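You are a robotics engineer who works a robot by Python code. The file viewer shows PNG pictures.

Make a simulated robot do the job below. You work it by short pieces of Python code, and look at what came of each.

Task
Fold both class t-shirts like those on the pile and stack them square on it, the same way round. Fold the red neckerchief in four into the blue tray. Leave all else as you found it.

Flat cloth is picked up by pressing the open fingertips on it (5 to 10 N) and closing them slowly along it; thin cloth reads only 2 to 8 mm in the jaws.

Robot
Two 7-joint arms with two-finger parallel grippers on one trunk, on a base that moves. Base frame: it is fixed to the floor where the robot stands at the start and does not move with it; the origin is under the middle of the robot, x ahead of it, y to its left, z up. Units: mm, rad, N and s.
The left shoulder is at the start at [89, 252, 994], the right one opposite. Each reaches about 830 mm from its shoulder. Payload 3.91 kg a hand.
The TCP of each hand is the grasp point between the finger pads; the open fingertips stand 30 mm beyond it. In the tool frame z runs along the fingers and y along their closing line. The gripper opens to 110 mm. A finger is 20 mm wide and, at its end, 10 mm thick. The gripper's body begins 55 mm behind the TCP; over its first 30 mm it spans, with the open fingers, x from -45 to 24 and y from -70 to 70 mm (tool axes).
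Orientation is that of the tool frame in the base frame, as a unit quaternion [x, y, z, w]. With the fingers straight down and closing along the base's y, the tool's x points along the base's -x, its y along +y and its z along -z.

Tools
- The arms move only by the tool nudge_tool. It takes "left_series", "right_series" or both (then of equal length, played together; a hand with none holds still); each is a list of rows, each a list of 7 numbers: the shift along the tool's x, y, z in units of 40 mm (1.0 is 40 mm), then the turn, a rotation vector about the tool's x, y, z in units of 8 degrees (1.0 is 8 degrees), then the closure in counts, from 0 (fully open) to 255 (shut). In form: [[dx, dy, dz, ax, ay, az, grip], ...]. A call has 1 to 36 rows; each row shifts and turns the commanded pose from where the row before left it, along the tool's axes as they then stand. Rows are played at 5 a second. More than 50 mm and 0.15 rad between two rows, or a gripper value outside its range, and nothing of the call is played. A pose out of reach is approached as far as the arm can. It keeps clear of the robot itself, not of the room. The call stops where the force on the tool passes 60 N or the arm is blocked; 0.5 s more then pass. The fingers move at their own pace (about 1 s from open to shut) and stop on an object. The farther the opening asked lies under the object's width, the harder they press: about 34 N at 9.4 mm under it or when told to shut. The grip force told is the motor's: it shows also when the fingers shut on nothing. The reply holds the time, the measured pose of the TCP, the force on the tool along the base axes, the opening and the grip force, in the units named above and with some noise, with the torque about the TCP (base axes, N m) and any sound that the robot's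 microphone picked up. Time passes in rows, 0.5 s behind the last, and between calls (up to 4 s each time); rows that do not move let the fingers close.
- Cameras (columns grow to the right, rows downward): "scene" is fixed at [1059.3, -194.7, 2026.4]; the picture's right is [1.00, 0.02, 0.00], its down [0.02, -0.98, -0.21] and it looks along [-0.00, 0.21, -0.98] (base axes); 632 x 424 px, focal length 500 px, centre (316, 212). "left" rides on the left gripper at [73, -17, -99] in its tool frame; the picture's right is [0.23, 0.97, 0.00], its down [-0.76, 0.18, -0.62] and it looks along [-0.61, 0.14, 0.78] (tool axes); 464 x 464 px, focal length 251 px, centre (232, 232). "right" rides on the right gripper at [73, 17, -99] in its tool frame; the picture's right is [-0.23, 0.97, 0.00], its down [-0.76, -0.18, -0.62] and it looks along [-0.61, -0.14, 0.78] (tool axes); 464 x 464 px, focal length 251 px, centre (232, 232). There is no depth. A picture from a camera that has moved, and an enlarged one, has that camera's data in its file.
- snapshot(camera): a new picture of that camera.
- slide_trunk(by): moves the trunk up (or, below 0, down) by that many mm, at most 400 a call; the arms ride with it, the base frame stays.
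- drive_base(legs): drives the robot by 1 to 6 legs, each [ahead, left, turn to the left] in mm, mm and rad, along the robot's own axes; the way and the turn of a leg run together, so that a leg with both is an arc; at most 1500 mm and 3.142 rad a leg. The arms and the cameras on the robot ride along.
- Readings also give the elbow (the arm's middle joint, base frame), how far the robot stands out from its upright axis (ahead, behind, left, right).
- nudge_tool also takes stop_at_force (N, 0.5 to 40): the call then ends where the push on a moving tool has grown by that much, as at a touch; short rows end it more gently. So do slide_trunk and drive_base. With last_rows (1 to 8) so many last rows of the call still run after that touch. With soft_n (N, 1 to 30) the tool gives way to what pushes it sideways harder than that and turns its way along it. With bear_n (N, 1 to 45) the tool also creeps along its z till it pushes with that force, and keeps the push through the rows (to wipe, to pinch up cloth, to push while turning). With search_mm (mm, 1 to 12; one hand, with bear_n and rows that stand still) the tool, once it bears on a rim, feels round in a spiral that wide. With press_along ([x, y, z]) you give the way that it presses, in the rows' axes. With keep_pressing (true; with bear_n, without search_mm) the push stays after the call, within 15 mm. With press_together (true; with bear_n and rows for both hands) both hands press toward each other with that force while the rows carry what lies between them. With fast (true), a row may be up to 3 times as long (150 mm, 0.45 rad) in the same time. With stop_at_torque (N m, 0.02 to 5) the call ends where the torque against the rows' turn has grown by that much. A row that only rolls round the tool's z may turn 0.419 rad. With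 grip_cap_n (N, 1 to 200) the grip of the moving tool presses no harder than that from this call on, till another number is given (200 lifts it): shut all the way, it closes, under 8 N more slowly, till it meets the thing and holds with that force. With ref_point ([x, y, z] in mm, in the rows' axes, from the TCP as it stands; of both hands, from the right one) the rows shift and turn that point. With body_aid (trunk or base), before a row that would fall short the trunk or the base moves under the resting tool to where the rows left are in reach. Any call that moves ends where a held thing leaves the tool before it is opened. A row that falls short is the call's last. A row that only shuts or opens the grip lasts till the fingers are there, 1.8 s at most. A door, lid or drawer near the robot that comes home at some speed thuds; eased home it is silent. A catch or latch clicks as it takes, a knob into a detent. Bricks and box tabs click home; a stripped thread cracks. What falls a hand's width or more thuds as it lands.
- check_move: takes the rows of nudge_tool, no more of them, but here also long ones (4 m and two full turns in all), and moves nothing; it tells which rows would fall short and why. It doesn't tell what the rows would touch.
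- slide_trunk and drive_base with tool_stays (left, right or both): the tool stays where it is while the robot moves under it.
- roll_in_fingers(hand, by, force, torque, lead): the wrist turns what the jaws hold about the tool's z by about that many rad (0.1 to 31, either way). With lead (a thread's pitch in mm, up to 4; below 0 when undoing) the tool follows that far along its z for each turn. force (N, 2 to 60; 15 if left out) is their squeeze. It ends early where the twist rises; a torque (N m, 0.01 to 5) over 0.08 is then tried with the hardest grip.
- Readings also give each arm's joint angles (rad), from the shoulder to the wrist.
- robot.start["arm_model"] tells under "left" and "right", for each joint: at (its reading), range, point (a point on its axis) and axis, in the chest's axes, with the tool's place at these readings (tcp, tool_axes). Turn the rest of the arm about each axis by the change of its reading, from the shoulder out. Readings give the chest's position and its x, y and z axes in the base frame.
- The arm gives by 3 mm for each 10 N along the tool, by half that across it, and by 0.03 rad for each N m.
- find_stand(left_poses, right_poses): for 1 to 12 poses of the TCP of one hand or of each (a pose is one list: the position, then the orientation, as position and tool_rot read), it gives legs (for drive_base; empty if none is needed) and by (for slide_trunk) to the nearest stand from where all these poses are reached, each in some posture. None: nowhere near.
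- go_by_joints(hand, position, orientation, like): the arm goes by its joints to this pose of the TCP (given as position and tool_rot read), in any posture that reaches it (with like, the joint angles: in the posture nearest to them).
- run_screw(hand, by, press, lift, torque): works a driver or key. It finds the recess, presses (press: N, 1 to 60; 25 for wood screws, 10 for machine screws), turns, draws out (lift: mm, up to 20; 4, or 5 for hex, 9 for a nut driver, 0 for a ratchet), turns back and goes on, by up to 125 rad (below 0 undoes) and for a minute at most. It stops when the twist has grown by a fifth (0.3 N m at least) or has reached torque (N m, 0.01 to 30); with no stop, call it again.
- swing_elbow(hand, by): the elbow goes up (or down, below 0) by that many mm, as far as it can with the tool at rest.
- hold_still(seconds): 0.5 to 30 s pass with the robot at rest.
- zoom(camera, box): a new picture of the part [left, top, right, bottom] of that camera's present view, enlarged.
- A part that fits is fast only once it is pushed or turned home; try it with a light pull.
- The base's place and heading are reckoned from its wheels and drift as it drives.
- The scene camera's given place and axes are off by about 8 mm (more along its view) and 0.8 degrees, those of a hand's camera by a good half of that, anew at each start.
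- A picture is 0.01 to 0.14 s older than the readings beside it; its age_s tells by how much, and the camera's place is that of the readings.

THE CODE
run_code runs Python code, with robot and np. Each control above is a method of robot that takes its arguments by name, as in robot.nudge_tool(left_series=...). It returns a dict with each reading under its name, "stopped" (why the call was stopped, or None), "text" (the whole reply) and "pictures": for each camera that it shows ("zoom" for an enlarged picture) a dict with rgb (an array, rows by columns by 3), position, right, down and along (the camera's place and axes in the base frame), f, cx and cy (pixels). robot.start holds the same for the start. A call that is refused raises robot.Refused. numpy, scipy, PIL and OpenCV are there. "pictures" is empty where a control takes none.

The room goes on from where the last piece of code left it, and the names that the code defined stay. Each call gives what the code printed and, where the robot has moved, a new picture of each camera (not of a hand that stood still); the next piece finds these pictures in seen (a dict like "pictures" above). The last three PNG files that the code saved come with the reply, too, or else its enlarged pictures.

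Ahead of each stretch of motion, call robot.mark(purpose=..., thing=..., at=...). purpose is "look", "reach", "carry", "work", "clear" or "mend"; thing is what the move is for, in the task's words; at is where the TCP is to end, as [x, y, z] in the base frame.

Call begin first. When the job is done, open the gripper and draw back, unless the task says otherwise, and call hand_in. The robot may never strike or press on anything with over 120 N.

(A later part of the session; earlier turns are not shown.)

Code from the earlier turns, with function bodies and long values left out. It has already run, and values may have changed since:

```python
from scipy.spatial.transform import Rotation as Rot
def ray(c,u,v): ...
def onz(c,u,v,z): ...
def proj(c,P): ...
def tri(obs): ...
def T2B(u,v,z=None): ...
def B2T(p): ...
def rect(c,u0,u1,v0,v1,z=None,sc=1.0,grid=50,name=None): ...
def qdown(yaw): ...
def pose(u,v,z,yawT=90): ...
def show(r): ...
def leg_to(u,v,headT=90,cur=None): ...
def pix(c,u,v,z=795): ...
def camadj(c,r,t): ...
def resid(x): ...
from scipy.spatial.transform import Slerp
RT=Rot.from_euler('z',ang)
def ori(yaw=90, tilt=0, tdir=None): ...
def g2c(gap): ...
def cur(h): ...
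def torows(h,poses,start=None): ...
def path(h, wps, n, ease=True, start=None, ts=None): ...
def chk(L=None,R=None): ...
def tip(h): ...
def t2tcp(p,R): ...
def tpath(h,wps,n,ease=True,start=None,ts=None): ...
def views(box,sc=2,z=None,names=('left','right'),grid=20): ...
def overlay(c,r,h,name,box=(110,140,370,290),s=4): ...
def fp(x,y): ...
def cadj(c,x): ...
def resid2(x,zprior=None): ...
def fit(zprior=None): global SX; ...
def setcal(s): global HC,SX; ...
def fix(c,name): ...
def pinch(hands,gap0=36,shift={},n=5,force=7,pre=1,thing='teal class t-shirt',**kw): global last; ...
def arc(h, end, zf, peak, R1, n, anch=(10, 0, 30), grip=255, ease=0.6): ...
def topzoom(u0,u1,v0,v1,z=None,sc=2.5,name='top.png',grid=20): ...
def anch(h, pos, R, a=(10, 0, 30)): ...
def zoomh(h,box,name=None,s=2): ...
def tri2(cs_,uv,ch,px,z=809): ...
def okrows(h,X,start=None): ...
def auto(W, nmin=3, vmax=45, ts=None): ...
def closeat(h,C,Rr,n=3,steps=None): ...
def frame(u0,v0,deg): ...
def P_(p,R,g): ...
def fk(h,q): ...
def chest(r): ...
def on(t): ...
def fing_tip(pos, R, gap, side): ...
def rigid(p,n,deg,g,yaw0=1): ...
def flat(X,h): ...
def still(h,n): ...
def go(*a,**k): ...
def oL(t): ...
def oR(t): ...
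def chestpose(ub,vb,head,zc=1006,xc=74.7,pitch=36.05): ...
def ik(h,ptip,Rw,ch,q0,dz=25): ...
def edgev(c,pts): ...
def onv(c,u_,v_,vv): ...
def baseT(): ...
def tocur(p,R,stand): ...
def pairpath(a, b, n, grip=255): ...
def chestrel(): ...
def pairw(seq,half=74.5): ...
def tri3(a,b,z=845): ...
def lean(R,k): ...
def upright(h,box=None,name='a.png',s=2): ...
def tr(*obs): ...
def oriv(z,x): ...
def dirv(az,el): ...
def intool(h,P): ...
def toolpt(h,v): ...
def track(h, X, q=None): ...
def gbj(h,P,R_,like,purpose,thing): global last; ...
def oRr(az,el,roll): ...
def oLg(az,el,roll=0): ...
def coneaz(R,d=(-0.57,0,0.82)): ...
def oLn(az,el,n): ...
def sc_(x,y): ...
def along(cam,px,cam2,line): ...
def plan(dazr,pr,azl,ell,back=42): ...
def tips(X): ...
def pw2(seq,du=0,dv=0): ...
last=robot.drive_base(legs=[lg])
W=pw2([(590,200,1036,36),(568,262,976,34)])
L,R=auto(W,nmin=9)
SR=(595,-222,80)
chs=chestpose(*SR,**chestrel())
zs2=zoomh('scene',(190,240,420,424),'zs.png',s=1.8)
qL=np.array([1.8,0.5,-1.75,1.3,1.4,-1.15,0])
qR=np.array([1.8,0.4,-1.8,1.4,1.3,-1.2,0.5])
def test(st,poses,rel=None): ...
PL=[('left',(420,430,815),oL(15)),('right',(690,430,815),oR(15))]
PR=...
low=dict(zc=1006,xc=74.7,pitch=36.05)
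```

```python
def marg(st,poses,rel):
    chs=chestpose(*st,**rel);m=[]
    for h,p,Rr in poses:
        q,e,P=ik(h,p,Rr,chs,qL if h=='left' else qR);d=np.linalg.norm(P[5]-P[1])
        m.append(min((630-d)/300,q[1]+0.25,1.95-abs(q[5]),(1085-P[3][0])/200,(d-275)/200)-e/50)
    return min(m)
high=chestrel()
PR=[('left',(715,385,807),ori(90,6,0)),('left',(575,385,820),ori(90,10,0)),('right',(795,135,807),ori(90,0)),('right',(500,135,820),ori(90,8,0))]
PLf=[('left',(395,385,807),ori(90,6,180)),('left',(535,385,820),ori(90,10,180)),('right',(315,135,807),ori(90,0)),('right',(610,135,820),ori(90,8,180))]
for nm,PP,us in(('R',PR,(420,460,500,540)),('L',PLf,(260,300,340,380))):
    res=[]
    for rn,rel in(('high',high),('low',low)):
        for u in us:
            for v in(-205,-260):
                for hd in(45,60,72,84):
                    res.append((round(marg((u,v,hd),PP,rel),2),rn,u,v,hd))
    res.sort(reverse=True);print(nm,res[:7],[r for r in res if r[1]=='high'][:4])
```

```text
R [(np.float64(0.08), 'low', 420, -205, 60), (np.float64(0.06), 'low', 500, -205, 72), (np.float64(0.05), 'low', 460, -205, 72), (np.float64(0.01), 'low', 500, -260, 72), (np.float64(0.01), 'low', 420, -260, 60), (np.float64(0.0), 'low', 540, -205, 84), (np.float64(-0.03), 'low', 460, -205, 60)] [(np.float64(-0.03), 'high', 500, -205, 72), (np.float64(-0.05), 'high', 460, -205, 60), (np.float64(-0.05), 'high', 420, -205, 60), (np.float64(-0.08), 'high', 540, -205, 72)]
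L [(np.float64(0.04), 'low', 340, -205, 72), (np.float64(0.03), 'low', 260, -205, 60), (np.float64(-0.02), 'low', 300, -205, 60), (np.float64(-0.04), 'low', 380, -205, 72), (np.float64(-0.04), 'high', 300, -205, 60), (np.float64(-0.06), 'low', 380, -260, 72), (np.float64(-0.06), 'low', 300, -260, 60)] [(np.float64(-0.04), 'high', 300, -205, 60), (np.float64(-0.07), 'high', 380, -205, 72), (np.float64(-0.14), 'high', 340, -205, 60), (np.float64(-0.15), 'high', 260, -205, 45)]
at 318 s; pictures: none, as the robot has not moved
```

```python
def ot(side,fwd,yaw=90):
    # fingers close along u; side>0: fingers point toward +u; fwd>0: toward +v
    return RT*Rot.from_euler('x',fwd,degrees=True)*Rot.from_euler('y',-side,degrees=True)*RT.inv()*ori(yaw,0)
print(np.round((RT.inv()*ot(10,20)).as_matrix().T,2))
PR=[('left',(715,400,807),ot(6,22)),('left',(575,400,820),ot(10,22)),('right',(795,135,807),ot(0,0)),('right',(500,135,820),ot(8,0))]
PLay=[('left',(420,430,815),oL(18)),('right',(690,430,815),oR(18)),('left',(434,262,976),oL(34)),('right',(702,262,976),oR(34))]
res=[]
for u in(440,470,500,530):
    for v in(-205,-235):
        for hd in(66,72,78,84): res.append((round(marg((u,v,hd),PR,high),2),round(marg((u,v,hd),PLay,high),2),u,v,hd))
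res.sort(key=lambda r:-min(r[:2]));print(res[:6]);print(test(res[0][2:],PR+PLay))
```

```text
[[-0.   -0.94 -0.34]
 [-0.98  0.06 -0.16]
 [ 0.17  0.34 -0.93]]
[(np.float64(0.04), np.float64(0.05), 470, -205, 72), (np.float64(0.06), np.float64(0.02), 530, -205, 78), (np.float64(0.02), np.float64(0.02), 530, -235, 78), (np.float64(-0.01), np.float64(0.1), 500, -205, 78), (np.float64(0.05), np.float64(-0.03), 440, -205, 66), (np.float64(0.04), np.float64(-0.03), 500, -205, 72)]
['l618 j2=-0.19 j6=-1.00', 'l515 j2=0.38 j6=-1.05', 'r402 j2=0.80 j6=-1.27', 'r468 j2=-0.12 j6=-1.42', 'l496 j2=0.67 j6=-1.17', 'r615 j2=-0.02 j6=-0.95', 'l287 j2=0.71 j6=-1.72', 'r373 j2=0.60 j6=-1.26']
at 318 s; pictures: none, as the robot has not moved
```

```python
robot.mark(purpose='work',thing='orange class t-shirt',at=[float(x) for x in last['right_position']])
last=robot.drive_base(legs=[leg_to(490,-210,75)],tool_stays='both');show(last);print(baseT(),tip('left')[0],tip('right')[0])
assert not last['stopped']
W=pw2([(562,330,915,28),(556,392,858,20),(553,420,828,14)])
L,R=auto(W,nmin=11);go(L,R,'work','orange class t-shirt')
topzoom(250,870,-60,520,sc=1.6,grid=50)
```

```text
stopped: None t 324.2 base [727.2, -402.5, 0.585] chest [756.3, -383.1, 1181.0]
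  left T [ 430.8  237.4 1001.3] F [1.2, 0.9, -0.3] gap 2.7 grip 34.0 elbow [ 133.  206. 1188.]
  right T [ 699.9  237.8 1000.2] F [-0.3, -0.3, 0.4] gap 2.7 grip 34.1 elbow [ 977.    6. 1207.]
(np.float64(488.53322962379724), np.float64(-219.65926321136735), np.float64(75.18853141079683)) [430.76539318 254.29705986 976.48686976] [700.03580811 254.58564457 975.34146292]
stopped: None t 327.2 base [727.2, -402.4, 0.585] chest [756.1, -383.1, 1181.5]
  left T [419.3 413.  856.3] F [-0.1, 0.1, 0.4] gap 2.7 grip 33.7 elbow [ 164.  213. 1124.]
  right T [686.3 413.2 857.5] F [-0.4, -0.3, 0.4] gap 2.7 grip 34.3 elbow [ 805.   91. 1114.]
  >> ["left joints allow a turn about the tool's z of: [2.618, -3.491]", "right joints allow a turn about the tool's z of: [4.014, -1.92]"]
   left tip [419.3 420.3 827.2] joints [1.813, 0.627, -1.731, 1.471, 1.227, -1.211, -0.37]
   right tip [686.3 420.5 828.4] joints [1.805, 0.014, -1.737, 0.766, 1.442, -1.121, -1.025]
at 328 s; pictures: scene, right, left, top.png
```

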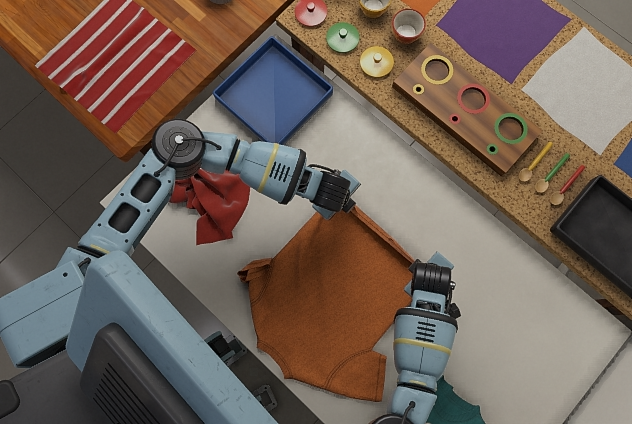

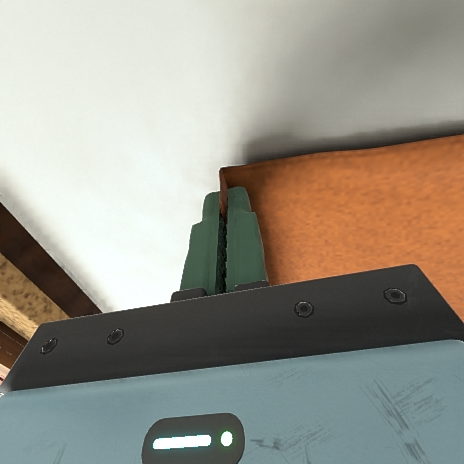

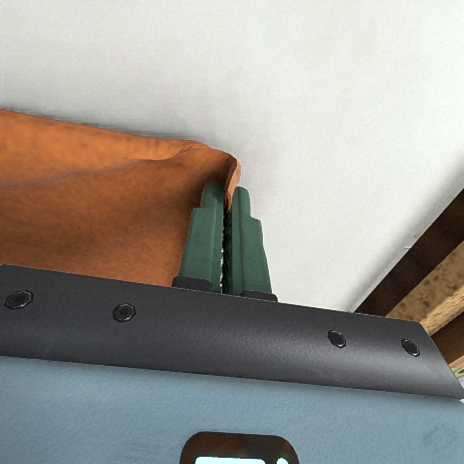

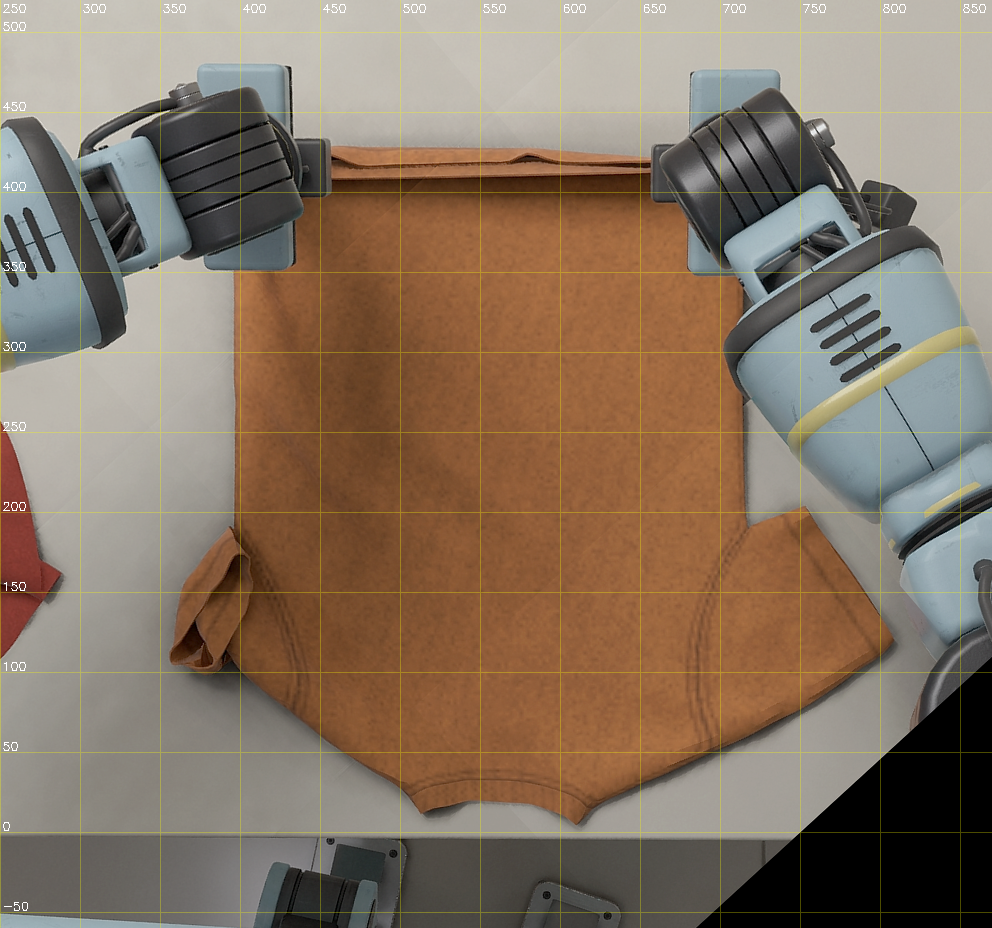

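```python
L,R=auto(pw2([(553,426,816,15)]),nmin=2)
L+=[(L[-1][0],L[-1][1],g2c(30))];R+=[(R[-1][0],R[-1][1],g2c(30))]
g=g2c(30)
L+=tpath('left',[((419,455,819),oL(24),g),((425,480,850),oL(30),g)],5,start=(np.array([419,426,816.]),oL(15)))
R+=tpath('right',[((687,455,819),oR(24),g),((690,480,850),oR(32),g)],5,start=(np.array([687,426,816.]),oR(15)))
print([round(x[2]) for x in L]);print(chk(L,R)['text'][:300])
```

```text
[255, 255, 185, 236, 209, 185, 185, 185]
every row is in reach
at 328 s; pictures: scene
```

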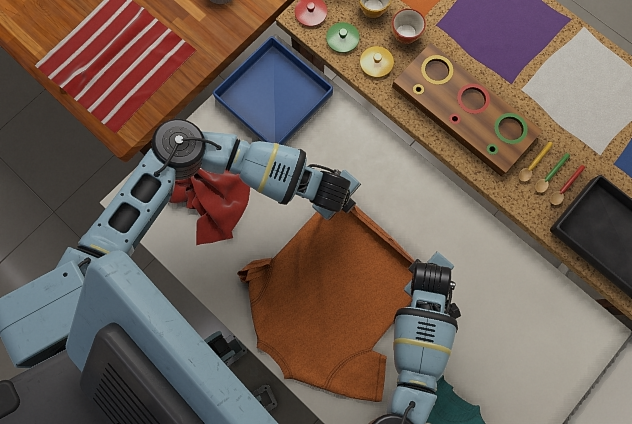

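```python
g=g2c(30)
def setg(X,g): return [(p,r,g) for p,r,_ in X]
L,R=auto(pw2([(553,426,817,15)]),nmin=2)
L+=[(L[-1][0],L[-1][1],g)];R+=[(R[-1][0],R[-1][1],g)]
L+=setg(tpath('left',[((419,455,821),oL(22),g),((440,478,855),ori(8,28,90),g)],5,start=(np.array([419,426,817.]),oL(15)),ease=False),g)
R+=setg(tpath('right',[((687,455,821),oR(23),g),((695,470,860),ori(172,30,90),g)],5,start=(np.array([687,426,817.]),oR(15)),ease=False),g)
g=g2c(38)
L+=setg(tpath('left',[((560,450,900),ori(48,26,85),g),((695,405,880),ot(6,22),g)],14,start=(np.array([440,478,855.]),ori(8,28,90))),g)
R+=setg(tpath('right',[((745,310,915),ori(145,14,90),g),((775,150,885),ori(115,0),g)],14,start=(np.array([695,470,860.]),ori(172,30,90))),g)
print(okrows('left',L),okrows('right',R))
go(L,R,'clear','orange class t-shirt')
topzoom(250,870,-60,520,sc=1.6,grid=50)
views({'left':(560,800,320,500),'right':(660,880,40,260)},sc=3,z=809)
```

```text
True True
stopped: None t 332.6 base [727.3, -402.5, 0.585] chest [756.5, -382.7, 1180.2]
  left T [691.2 393.8 908.3] F [0.6, 1.0, -0.4] gap 37.7 grip 0.1 elbow [ 391.  195. 1102.]
  right T [774.3 149.5 915.4] F [-0.4, -0.6, 0.7] gap 37.7 grip 0.0 elbow [1015.  -34. 1166.]
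  >> ["left joints allow a turn about the tool's z of: [4.363, -2.094]", "right joints allow a turn about the tool's z of: [2.443, -3.491]"]
   left tip [694.3 405.  880.6] joints [1.747, -0.068, -1.452, 0.918, 0.977, -1.318, 1.264]
   right tip [774.4 149.5 885.4] joints [1.974, 0.766, -1.784, 2.033, 1.473, -1.381, 0.585]
at 333 s; pictures: scene, right, left, top.png, left_r.png, right_r.png
```

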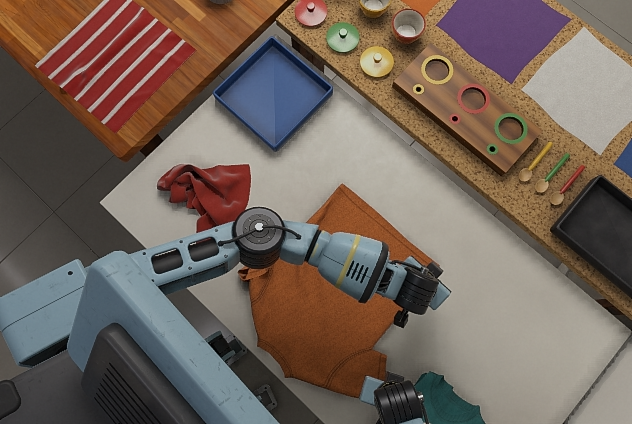

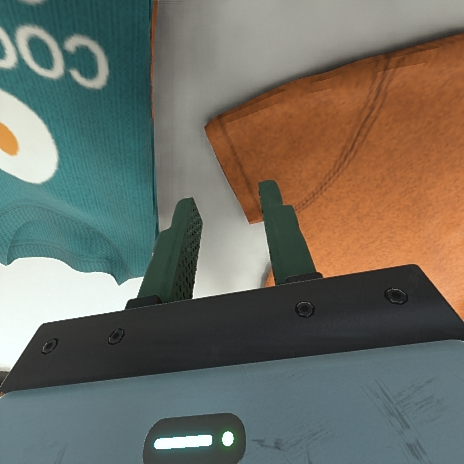

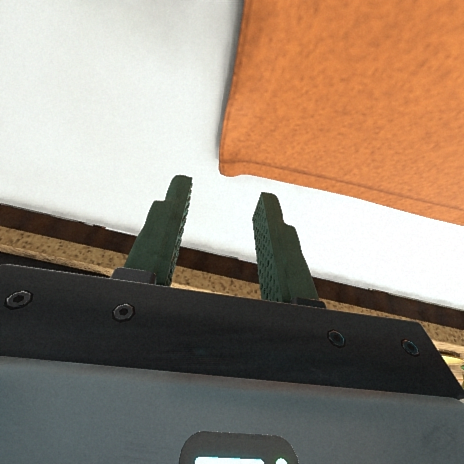

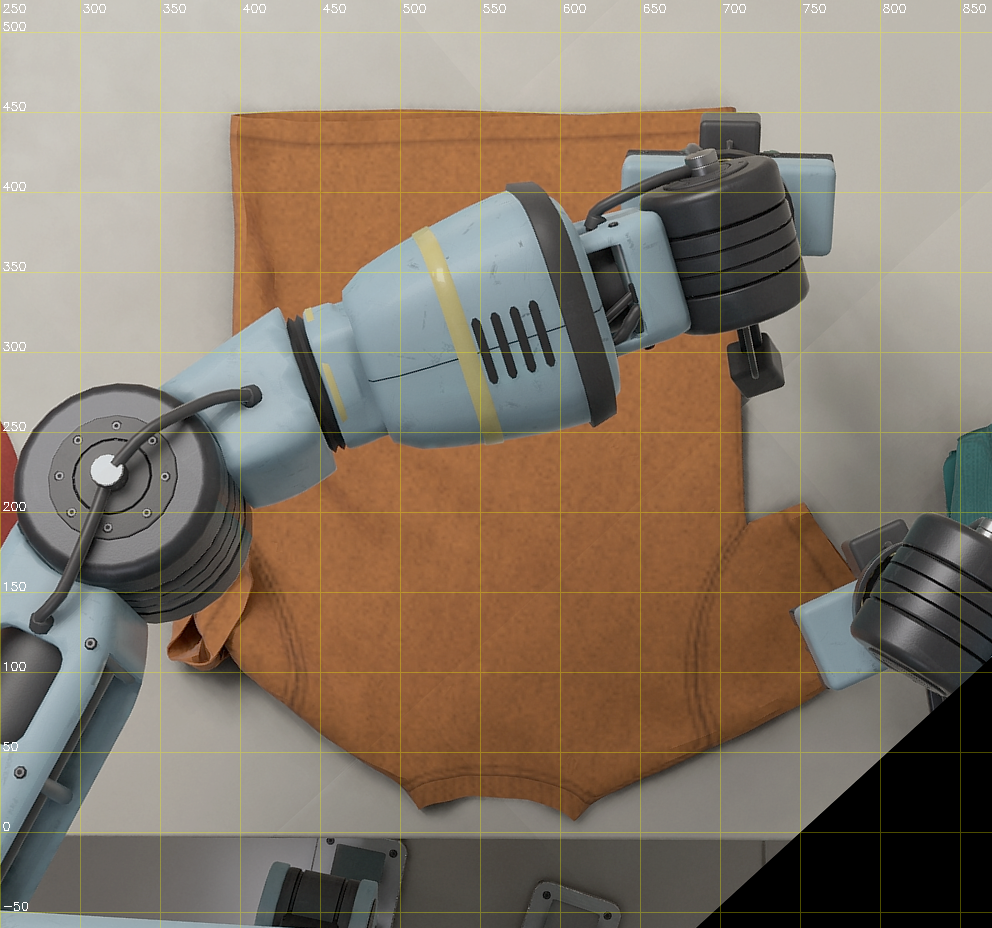

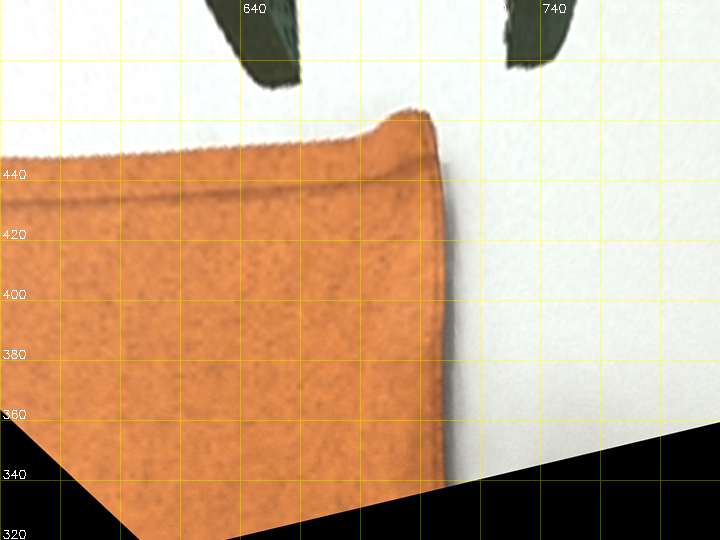

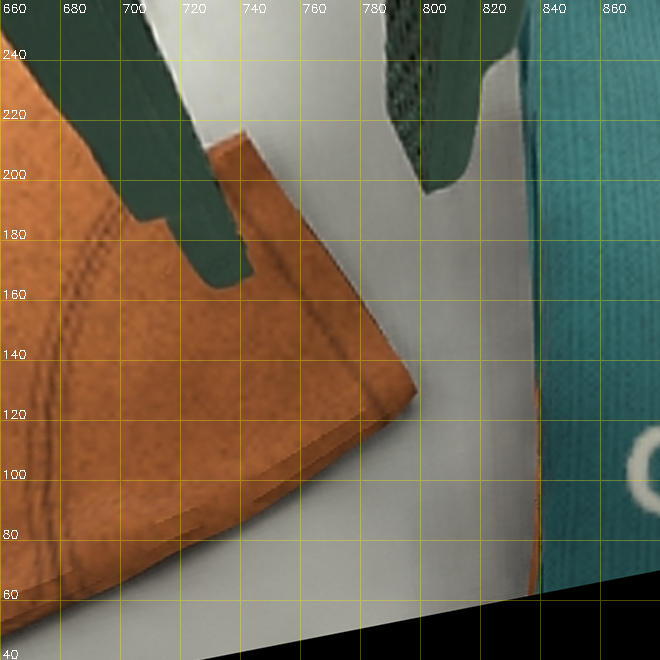

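```python
RLg=ot(-4,26);PLg=np.array([694,398,813.])
nE=dirv(30,0);E=np.array([783,149,0.]);PRg=E-14*nE+[0,0,811];RRg=ori(120,4,210)
L,R=auto({'left':[(PLg+[0,-4,25],RLg,g2c(38)),(PLg+[0,0,3],RLg,g2c(38))],'right':[(PRg+[0,0,25],RRg,g2c(38)),(PRg+[0,0,2],RRg,g2c(38))]},nmin=6)
print(chk(L,R)['text'][:300],track('left',L)[-1],np.round(PRg))
print(np.round((RT.inv()*RLg).as_matrix().T,2),np.round((RT.inv()*RRg).as_matrix().T,2))
print(chk(tpath('left',[(PLg,RLg,0),((588,398,822),ot(8,24),0)],6),tpath('right',[(PRg,RRg,0),((640,140,900),ori(90,0),0),((511,139,820),ori(62,8,0),0)],12))['text'][:300])
```

```text
every row is in reach [ 1.68 -0.25 -1.6   0.64  0.89 -1.29  1.3 ] [771. 142. 811.]
[[-0.   -0.9  -0.44]
 [-1.   -0.03  0.06]
 [-0.07  0.44 -0.9 ]] [[ 0.5  -0.87  0.  ]
 [-0.86 -0.5   0.07]
 [-0.06 -0.03 -1.  ]]
Traceback (most recent call last):
  File "code136", line 6, in <module>
    print(chk(tpath('left',[(PLg,RLg,0),((588,398,822),ot(8,24),0)],6),tpath('right',[(PRg,RRg,0),((640,140,900),ori(90,0),0),((511,139,820),ori(62,8,0),0)],12))['text'][:300])
          ~~~^^^^^^^^^^^^^^^^^^^^^^^^^^^^^^^^^^^^^^^^^^^^^^^^^^^^^^^^^^^^^^^^^^^^^^^^^^^^^^^^^^^^^^^^^^^^^^^^^^^^^^^^^^^^^^^^^^^^^^^^^^^^^^^^^^^^^^^^^^^^^^^^^^^^
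  File "code10", line 49, in chk
    return robot.check_move(**kw)
           ~~~~~~~~~~~~~~~~^^^^^^
Refused: give rows for one hand, or as many for the one as for the other
at 333 s; pictures: scene
```

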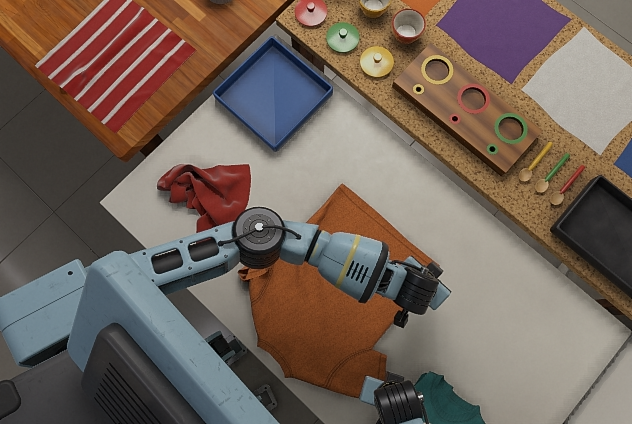

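```python
t=chk(tpath('left',[(PLg,RLg,0),((588,398,822),ot(8,24),0)],12),tpath('right',[(PRg,RRg,0),((640,140,900),ori(90,0),0),((511,139,820),ori(62,8,0),0)],12))['text'];print(t[:300])
assert 'every' in t[:20]
go(L,R,'reach','orange class t-shirt')
pinch(['left','right'],gap0=38,shift={'left':8,'right':8},n=5,force=7,pre=3,thing='orange class t-shirt')
zl=zoomh('left',(140,90,330,280),'l.png',s=1.5);zr=zoomh('right',(130,90,320,280),'r.png',s=1.5)
```

```text
every row is in reach
stopped: None t 334.3 base [727.2, -402.4, 0.585] chest [756.4, -382.5, 1180.2]
  left T [696.4 384.6 843.6] F [0.7, 0.7, 0.2] gap 37.7 grip 0.0 elbow [ 442.  159. 1077.]
  right T [772.9 143.  843.2] F [-0.1, -0.7, 0.9] gap 37.7 grip 0.0 elbow [1012.  -34. 1130.]
  >> ["left joints allow a turn about the tool's z of: [4.363, -1.745]", "right joints allow a turn about the tool's z of: [2.618, -3.316]"]
   left tip [694.4 397.8 816.7] joints [1.665, -0.25, -1.557, 0.646, 0.85, -1.299, 1.3]
   right tip [771.1 141.8 813.3] joints [1.843, 0.754, -1.848, 1.953, 1.405, -1.241, 0.447]
stopped: None t 336.3 base [727.3, -402.4, 0.585] chest [755.8, -383.1, 1180.3]
  left T [688.5 391.  833.8] F [0.9, -0.1, 8.6] gap 5.2 grip 5.1 elbow [ 439.  160. 1072.]
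  right T [765.4 138.5 836.6] F [1.7, -0.8, 7.6] gap 4.2 grip 6.4 elbow [1009.  -32. 1125.]
   left tip [686.5 404.2 806.9]
   right tip [763.5 137.5 806.7]
at 336 s; pictures: scene, right, left, l.png, r.png
```

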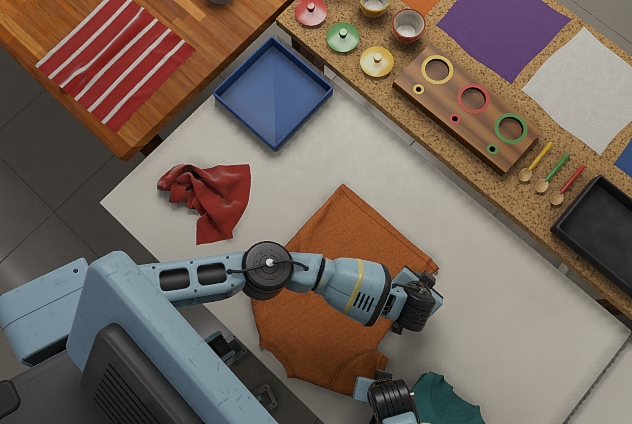

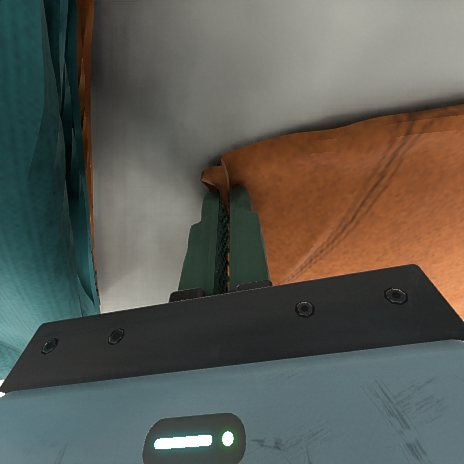

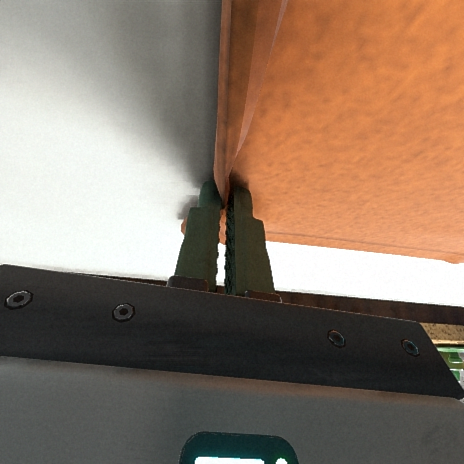

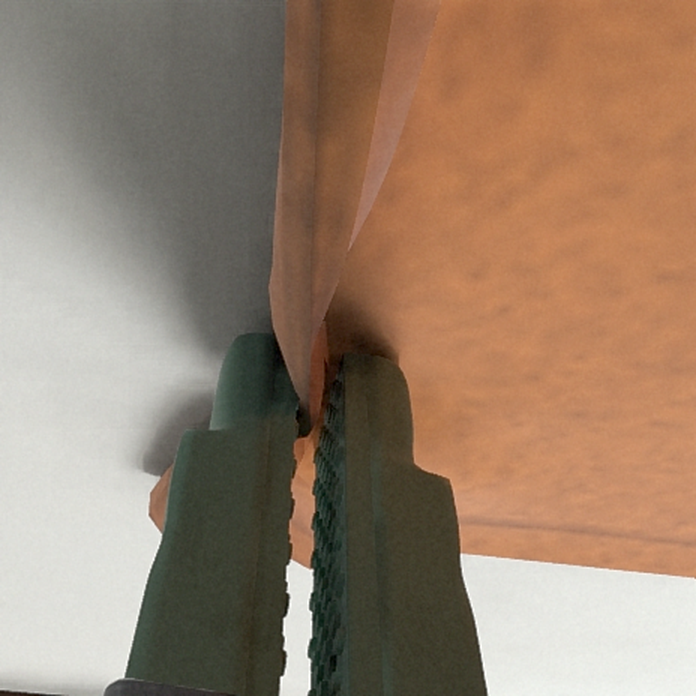

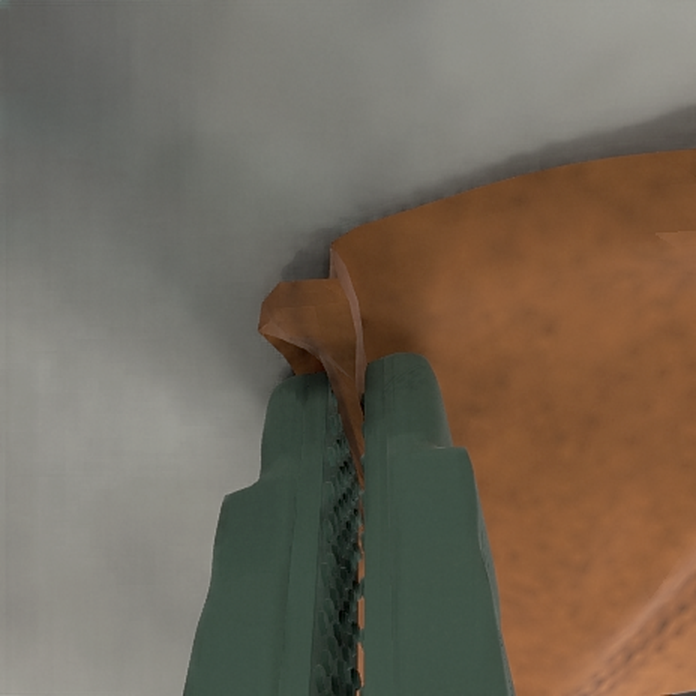

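```python
pl,RL0=tip('left');pr,RR0=tip('right');print(pl,pr)
def foldw(p,xf,R0,Rm,R1,hk=0.85,zend=822,dv=0):
    l=p[0]-xf;s=np.sign(l);H=abs(l)*hk
    return [((xf+0.55*l,p[1]+dv*0.2,809+0.5*H),Slerp([0,1],Rot.concatenate([R0,Rm]))([0.45])[0],255),((xf,p[1]+dv*0.5,809+H),Rm,255),((xf-0.55*l,p[1]+dv*0.8,815+0.55*H),Slerp([0,1],Rot.concatenate([Rm,R1]))([0.55])[0],255),((xf-l,p[1]+dv,zend),R1,255)]
ts=[0.25,0.5,0.75,1]
L=tpath('left',foldw(pl,643,RL0,ot(2,24),ot(10,22),hk=0.8,zend=824,dv=-1),18,ts=ts)
R=tpath('right',foldw(pr,643,RR0,ori(90,0),ori(62,8,0),zend=824),18,ts=ts)
go(still('left',1)+L,still('right',1)+R,'work','orange class t-shirt')
topzoom(250,870,-60,520,sc=1.6,grid=50)
```

```text
[686.54515037 404.17485346 806.93810432] [763.54036687 137.46213338 806.67275897]
stopped: None t 340.6 base [727.2, -402.4, 0.585] chest [756.4, -382.8, 1180.5]
  left T [593.1 391.9 847.5] F [0.4, 0.7, 0.2] gap 2.7 grip 34.6 elbow [ 276.  210. 1059.]
  right T [518.3 136.9 851.9] F [-0.2, -1.1, 0.6] gap 4.1 grip 6.2 elbow [ 791.   93. 1111.]
  >> ["left joints allow a turn about the tool's z of: [4.538, -2.094]", "right joints allow a turn about the tool's z of: [1.222, -4.887]"]
   left tip [598.2 402.9 820.1] joints [1.609, 0.281, -1.47, 1.316, 0.901, -1.216, 1.333]
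   right tip [522.3 136.8 822.2] joints [1.806, -0.03, -1.817, 1.707, 1.365, -1.489, 2.009]
at 341 s; pictures: scene, right, left, top.png
```

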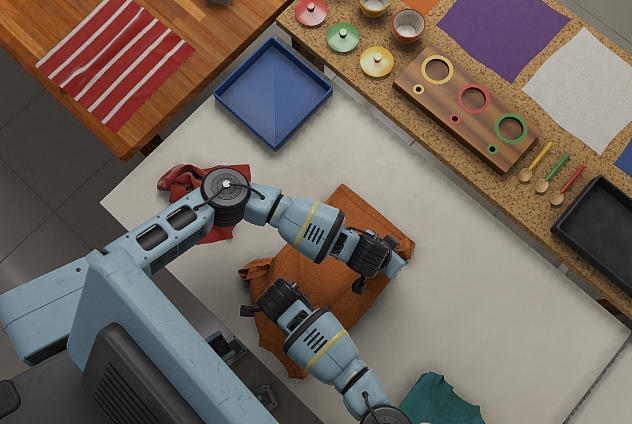

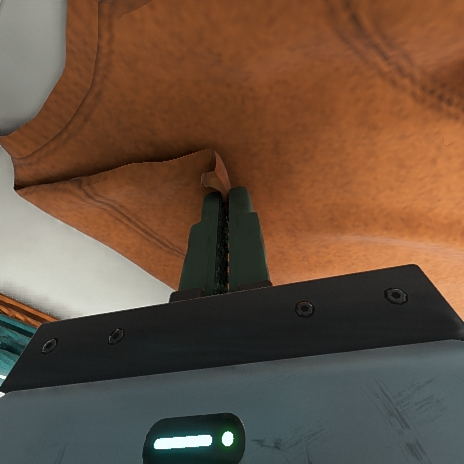

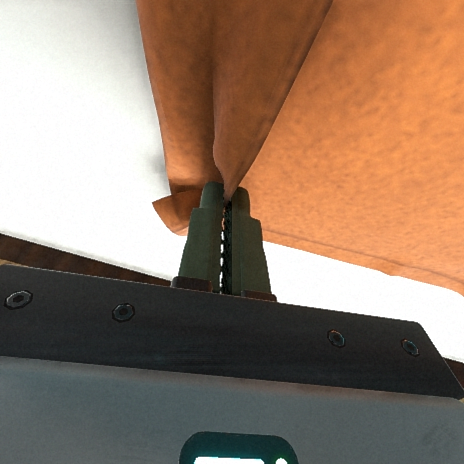

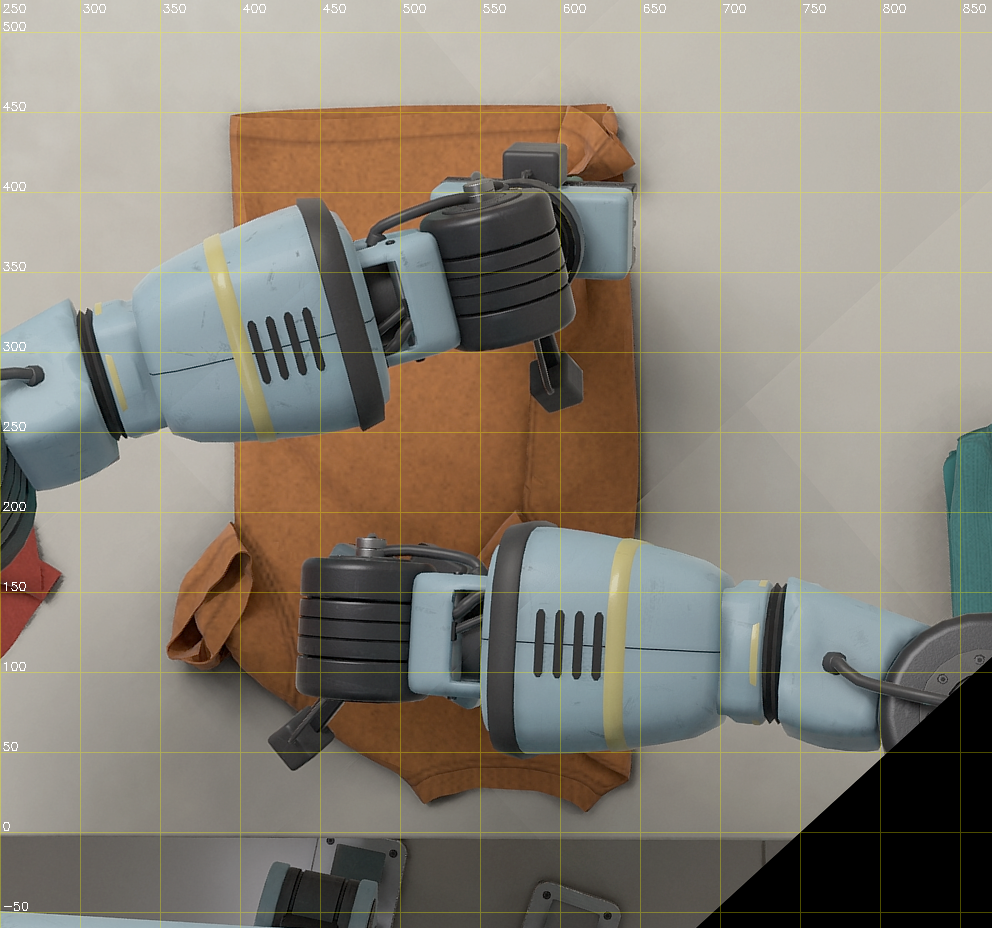

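```python
zl=upright('left',(110,120,300,310),name='l.png',s=2)
zs3=zoomh('scene',(375,215,435,285),'zs.png',s=2)
zr=upright('right',(130,100,300,270),name='r.png',s=1.5)
```

```text
at 341 s; pictures: l.png, zs.png, r.png
```

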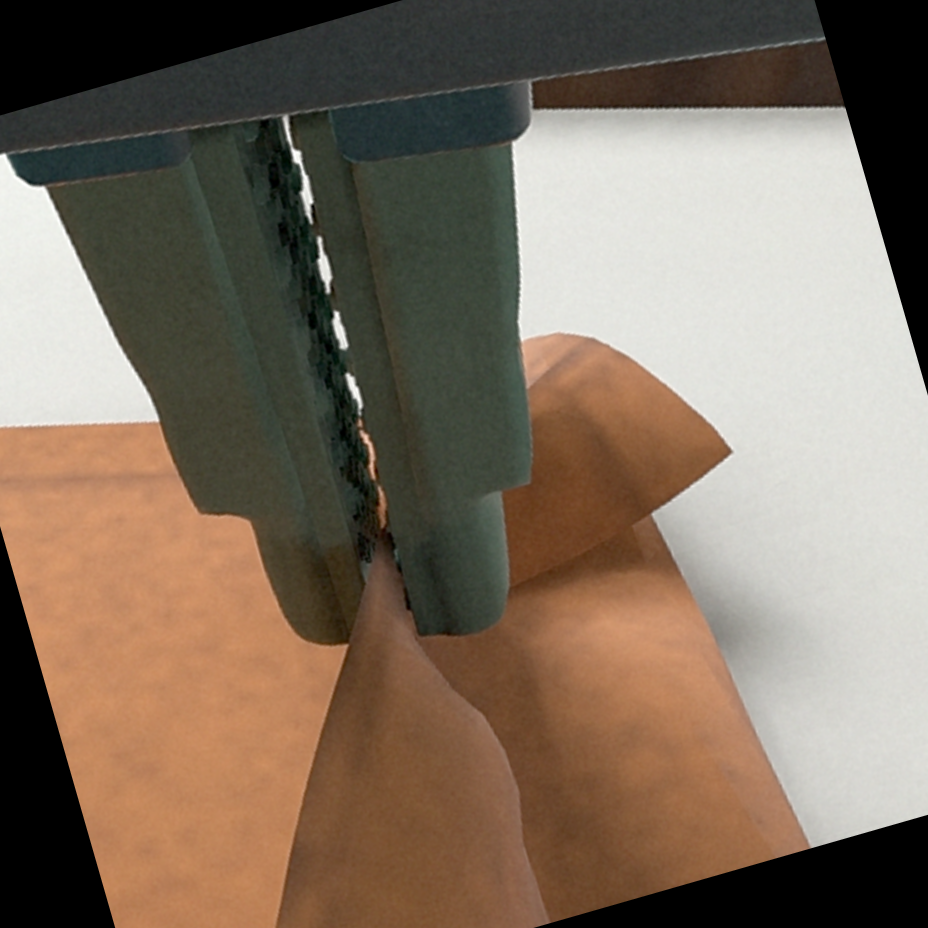

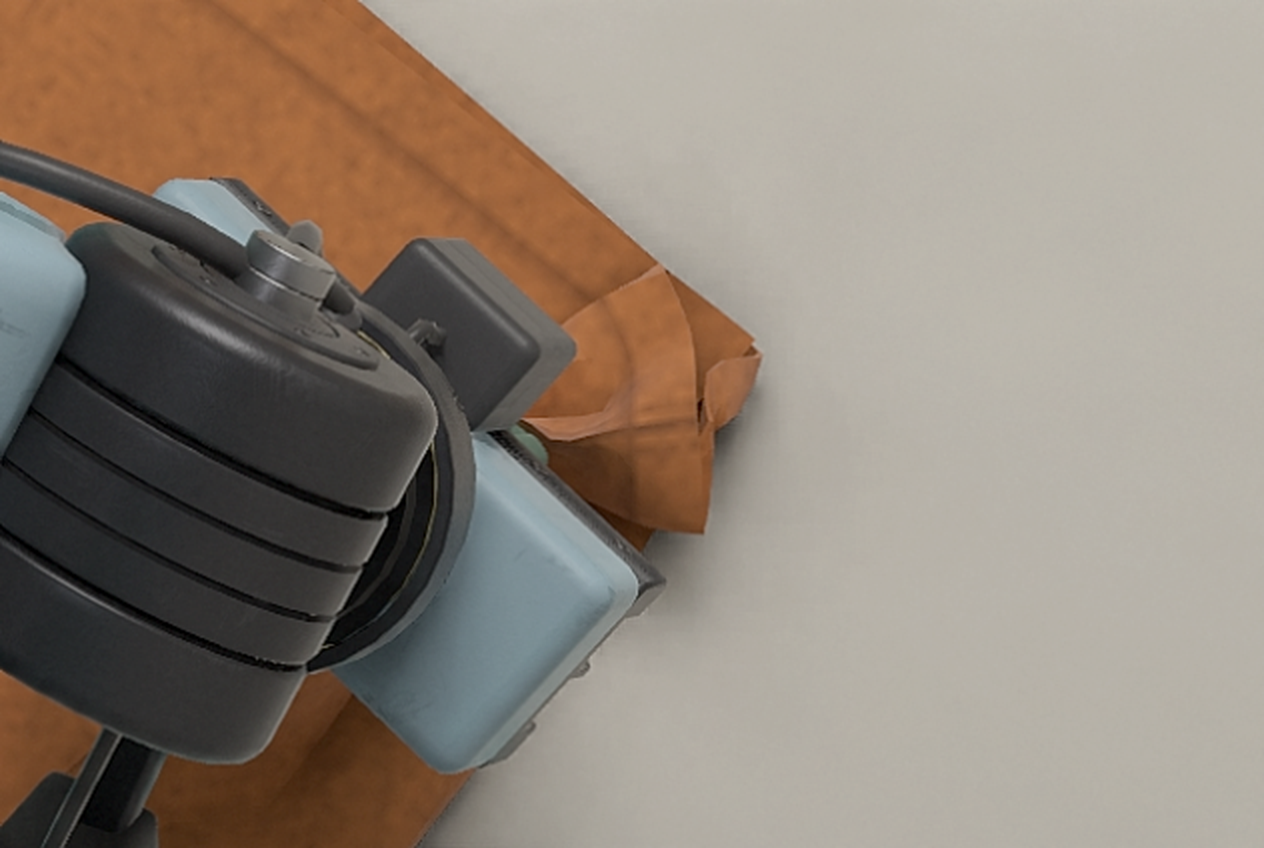

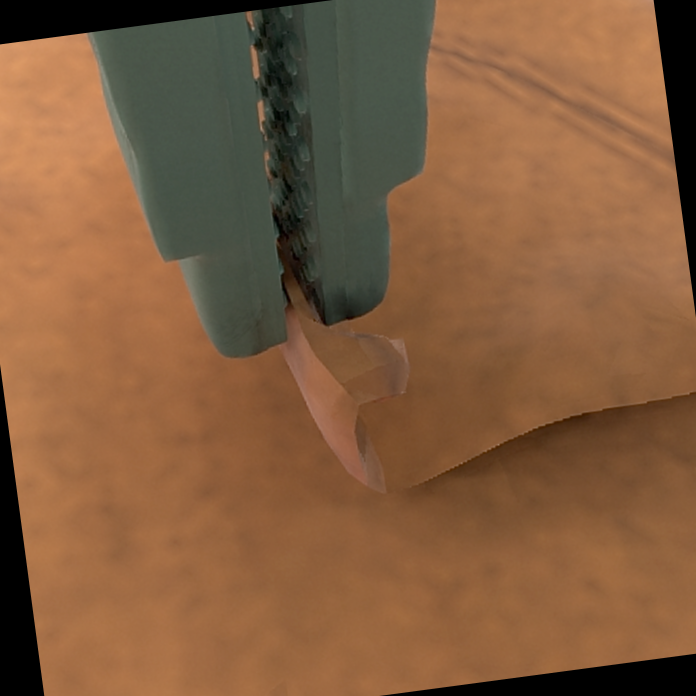

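```python
pl,RL0=tip('left');pr,RR0=tip('right');g=g2c(18)
L=[(cur('left')[0],RL0,g)]+setg(tpath('left',[((604,420,822),RL0,g),((600,436,822),ot(10,20),g),((578,442,820),ot(10,18),g),((556,442,822),ot(10,18),g),((535,432,860),ot(6,18),g)],13,ease=False),g)
g2=g2c(28);d=dirv(155,0)
R=still('right',7)+[(cur('right')[0],RR0,g2)]+setg(tpath('right',[(pr+d*30+[0,0,1],RR0,g2),(pr+d*44+[0,0,12],RR0,g2),(pr+d*50+[0,0,60],RR0,g2)],6,ease=False),g2)
go(L,R,'work','orange class t-shirt')
topzoom(250,870,-60,520,sc=1.6,grid=50)
```

```text
stopped: None t 344.4 base [727.2, -402.5, 0.585] chest [756.2, -382.9, 1181.3]
  left T [531.9 422.8 888.6] F [0.4, 0.8, 0.0] gap 17.6 grip 0.0 elbow [ 240.  219. 1085.]
  right T [472.3 157.5 911.5] F [-0.1, -0.7, 0.5] gap 28.1 grip 0.2 elbow [ 747.  101. 1141.]
  >> ["left joints allow a turn about the tool's z of: [4.189, -2.269]", "right joints allow a turn about the tool's z of: [1.047, -4.887]"]
   left tip [535.1 432.  860.2] joints [1.676, 0.393, -1.412, 1.321, 1.045, -1.325, 1.19]
   right tip [476.4 157.2 881.8] joints [1.883, -0.164, -1.709, 1.559, 1.478, -1.581, 1.958]
at 344 s; pictures: scene, right, left, top.png
```

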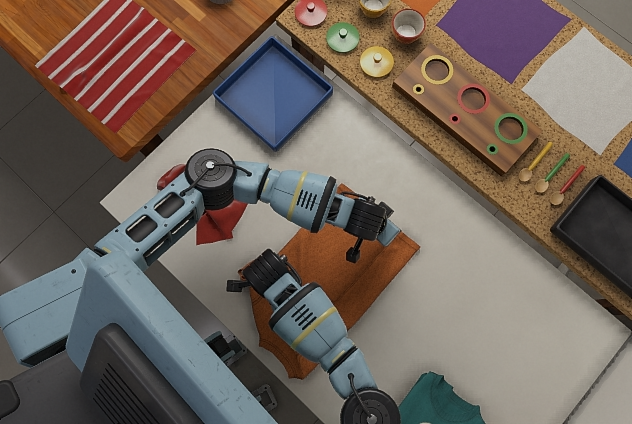

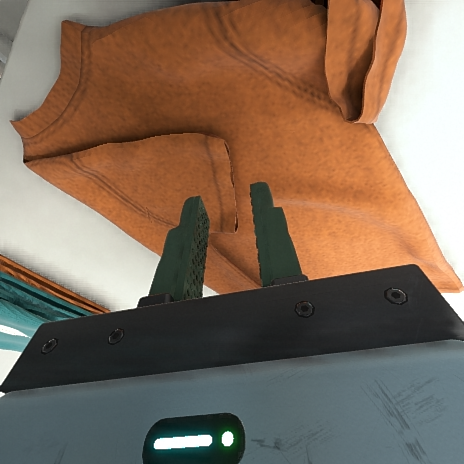

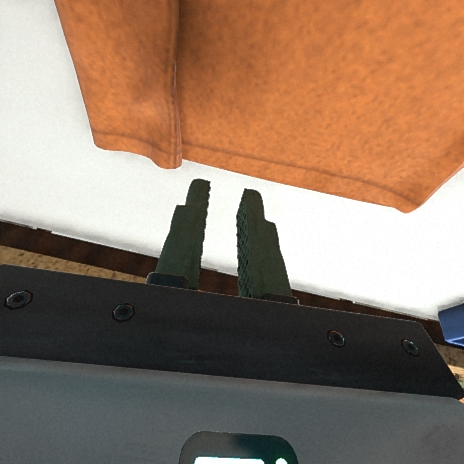

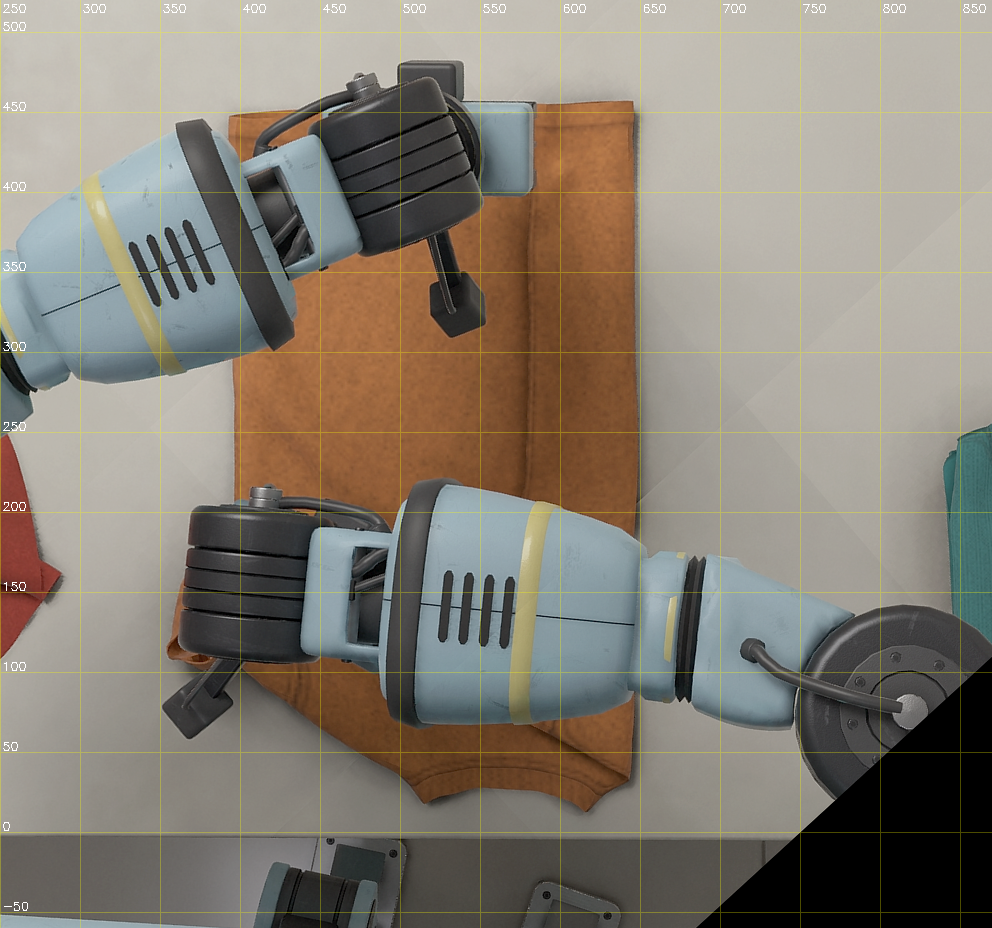

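```python
zr=upright('right',(270,0,464,194),name='r.png',s=2)
zl=upright('left',(270,0,464,230),name='l.png',s=2)
zs3=zoomh('scene',(215,235,295,315),'zs.png',s=2)
```

```text
at 344 s; pictures: r.png, l.png, zs.png
```

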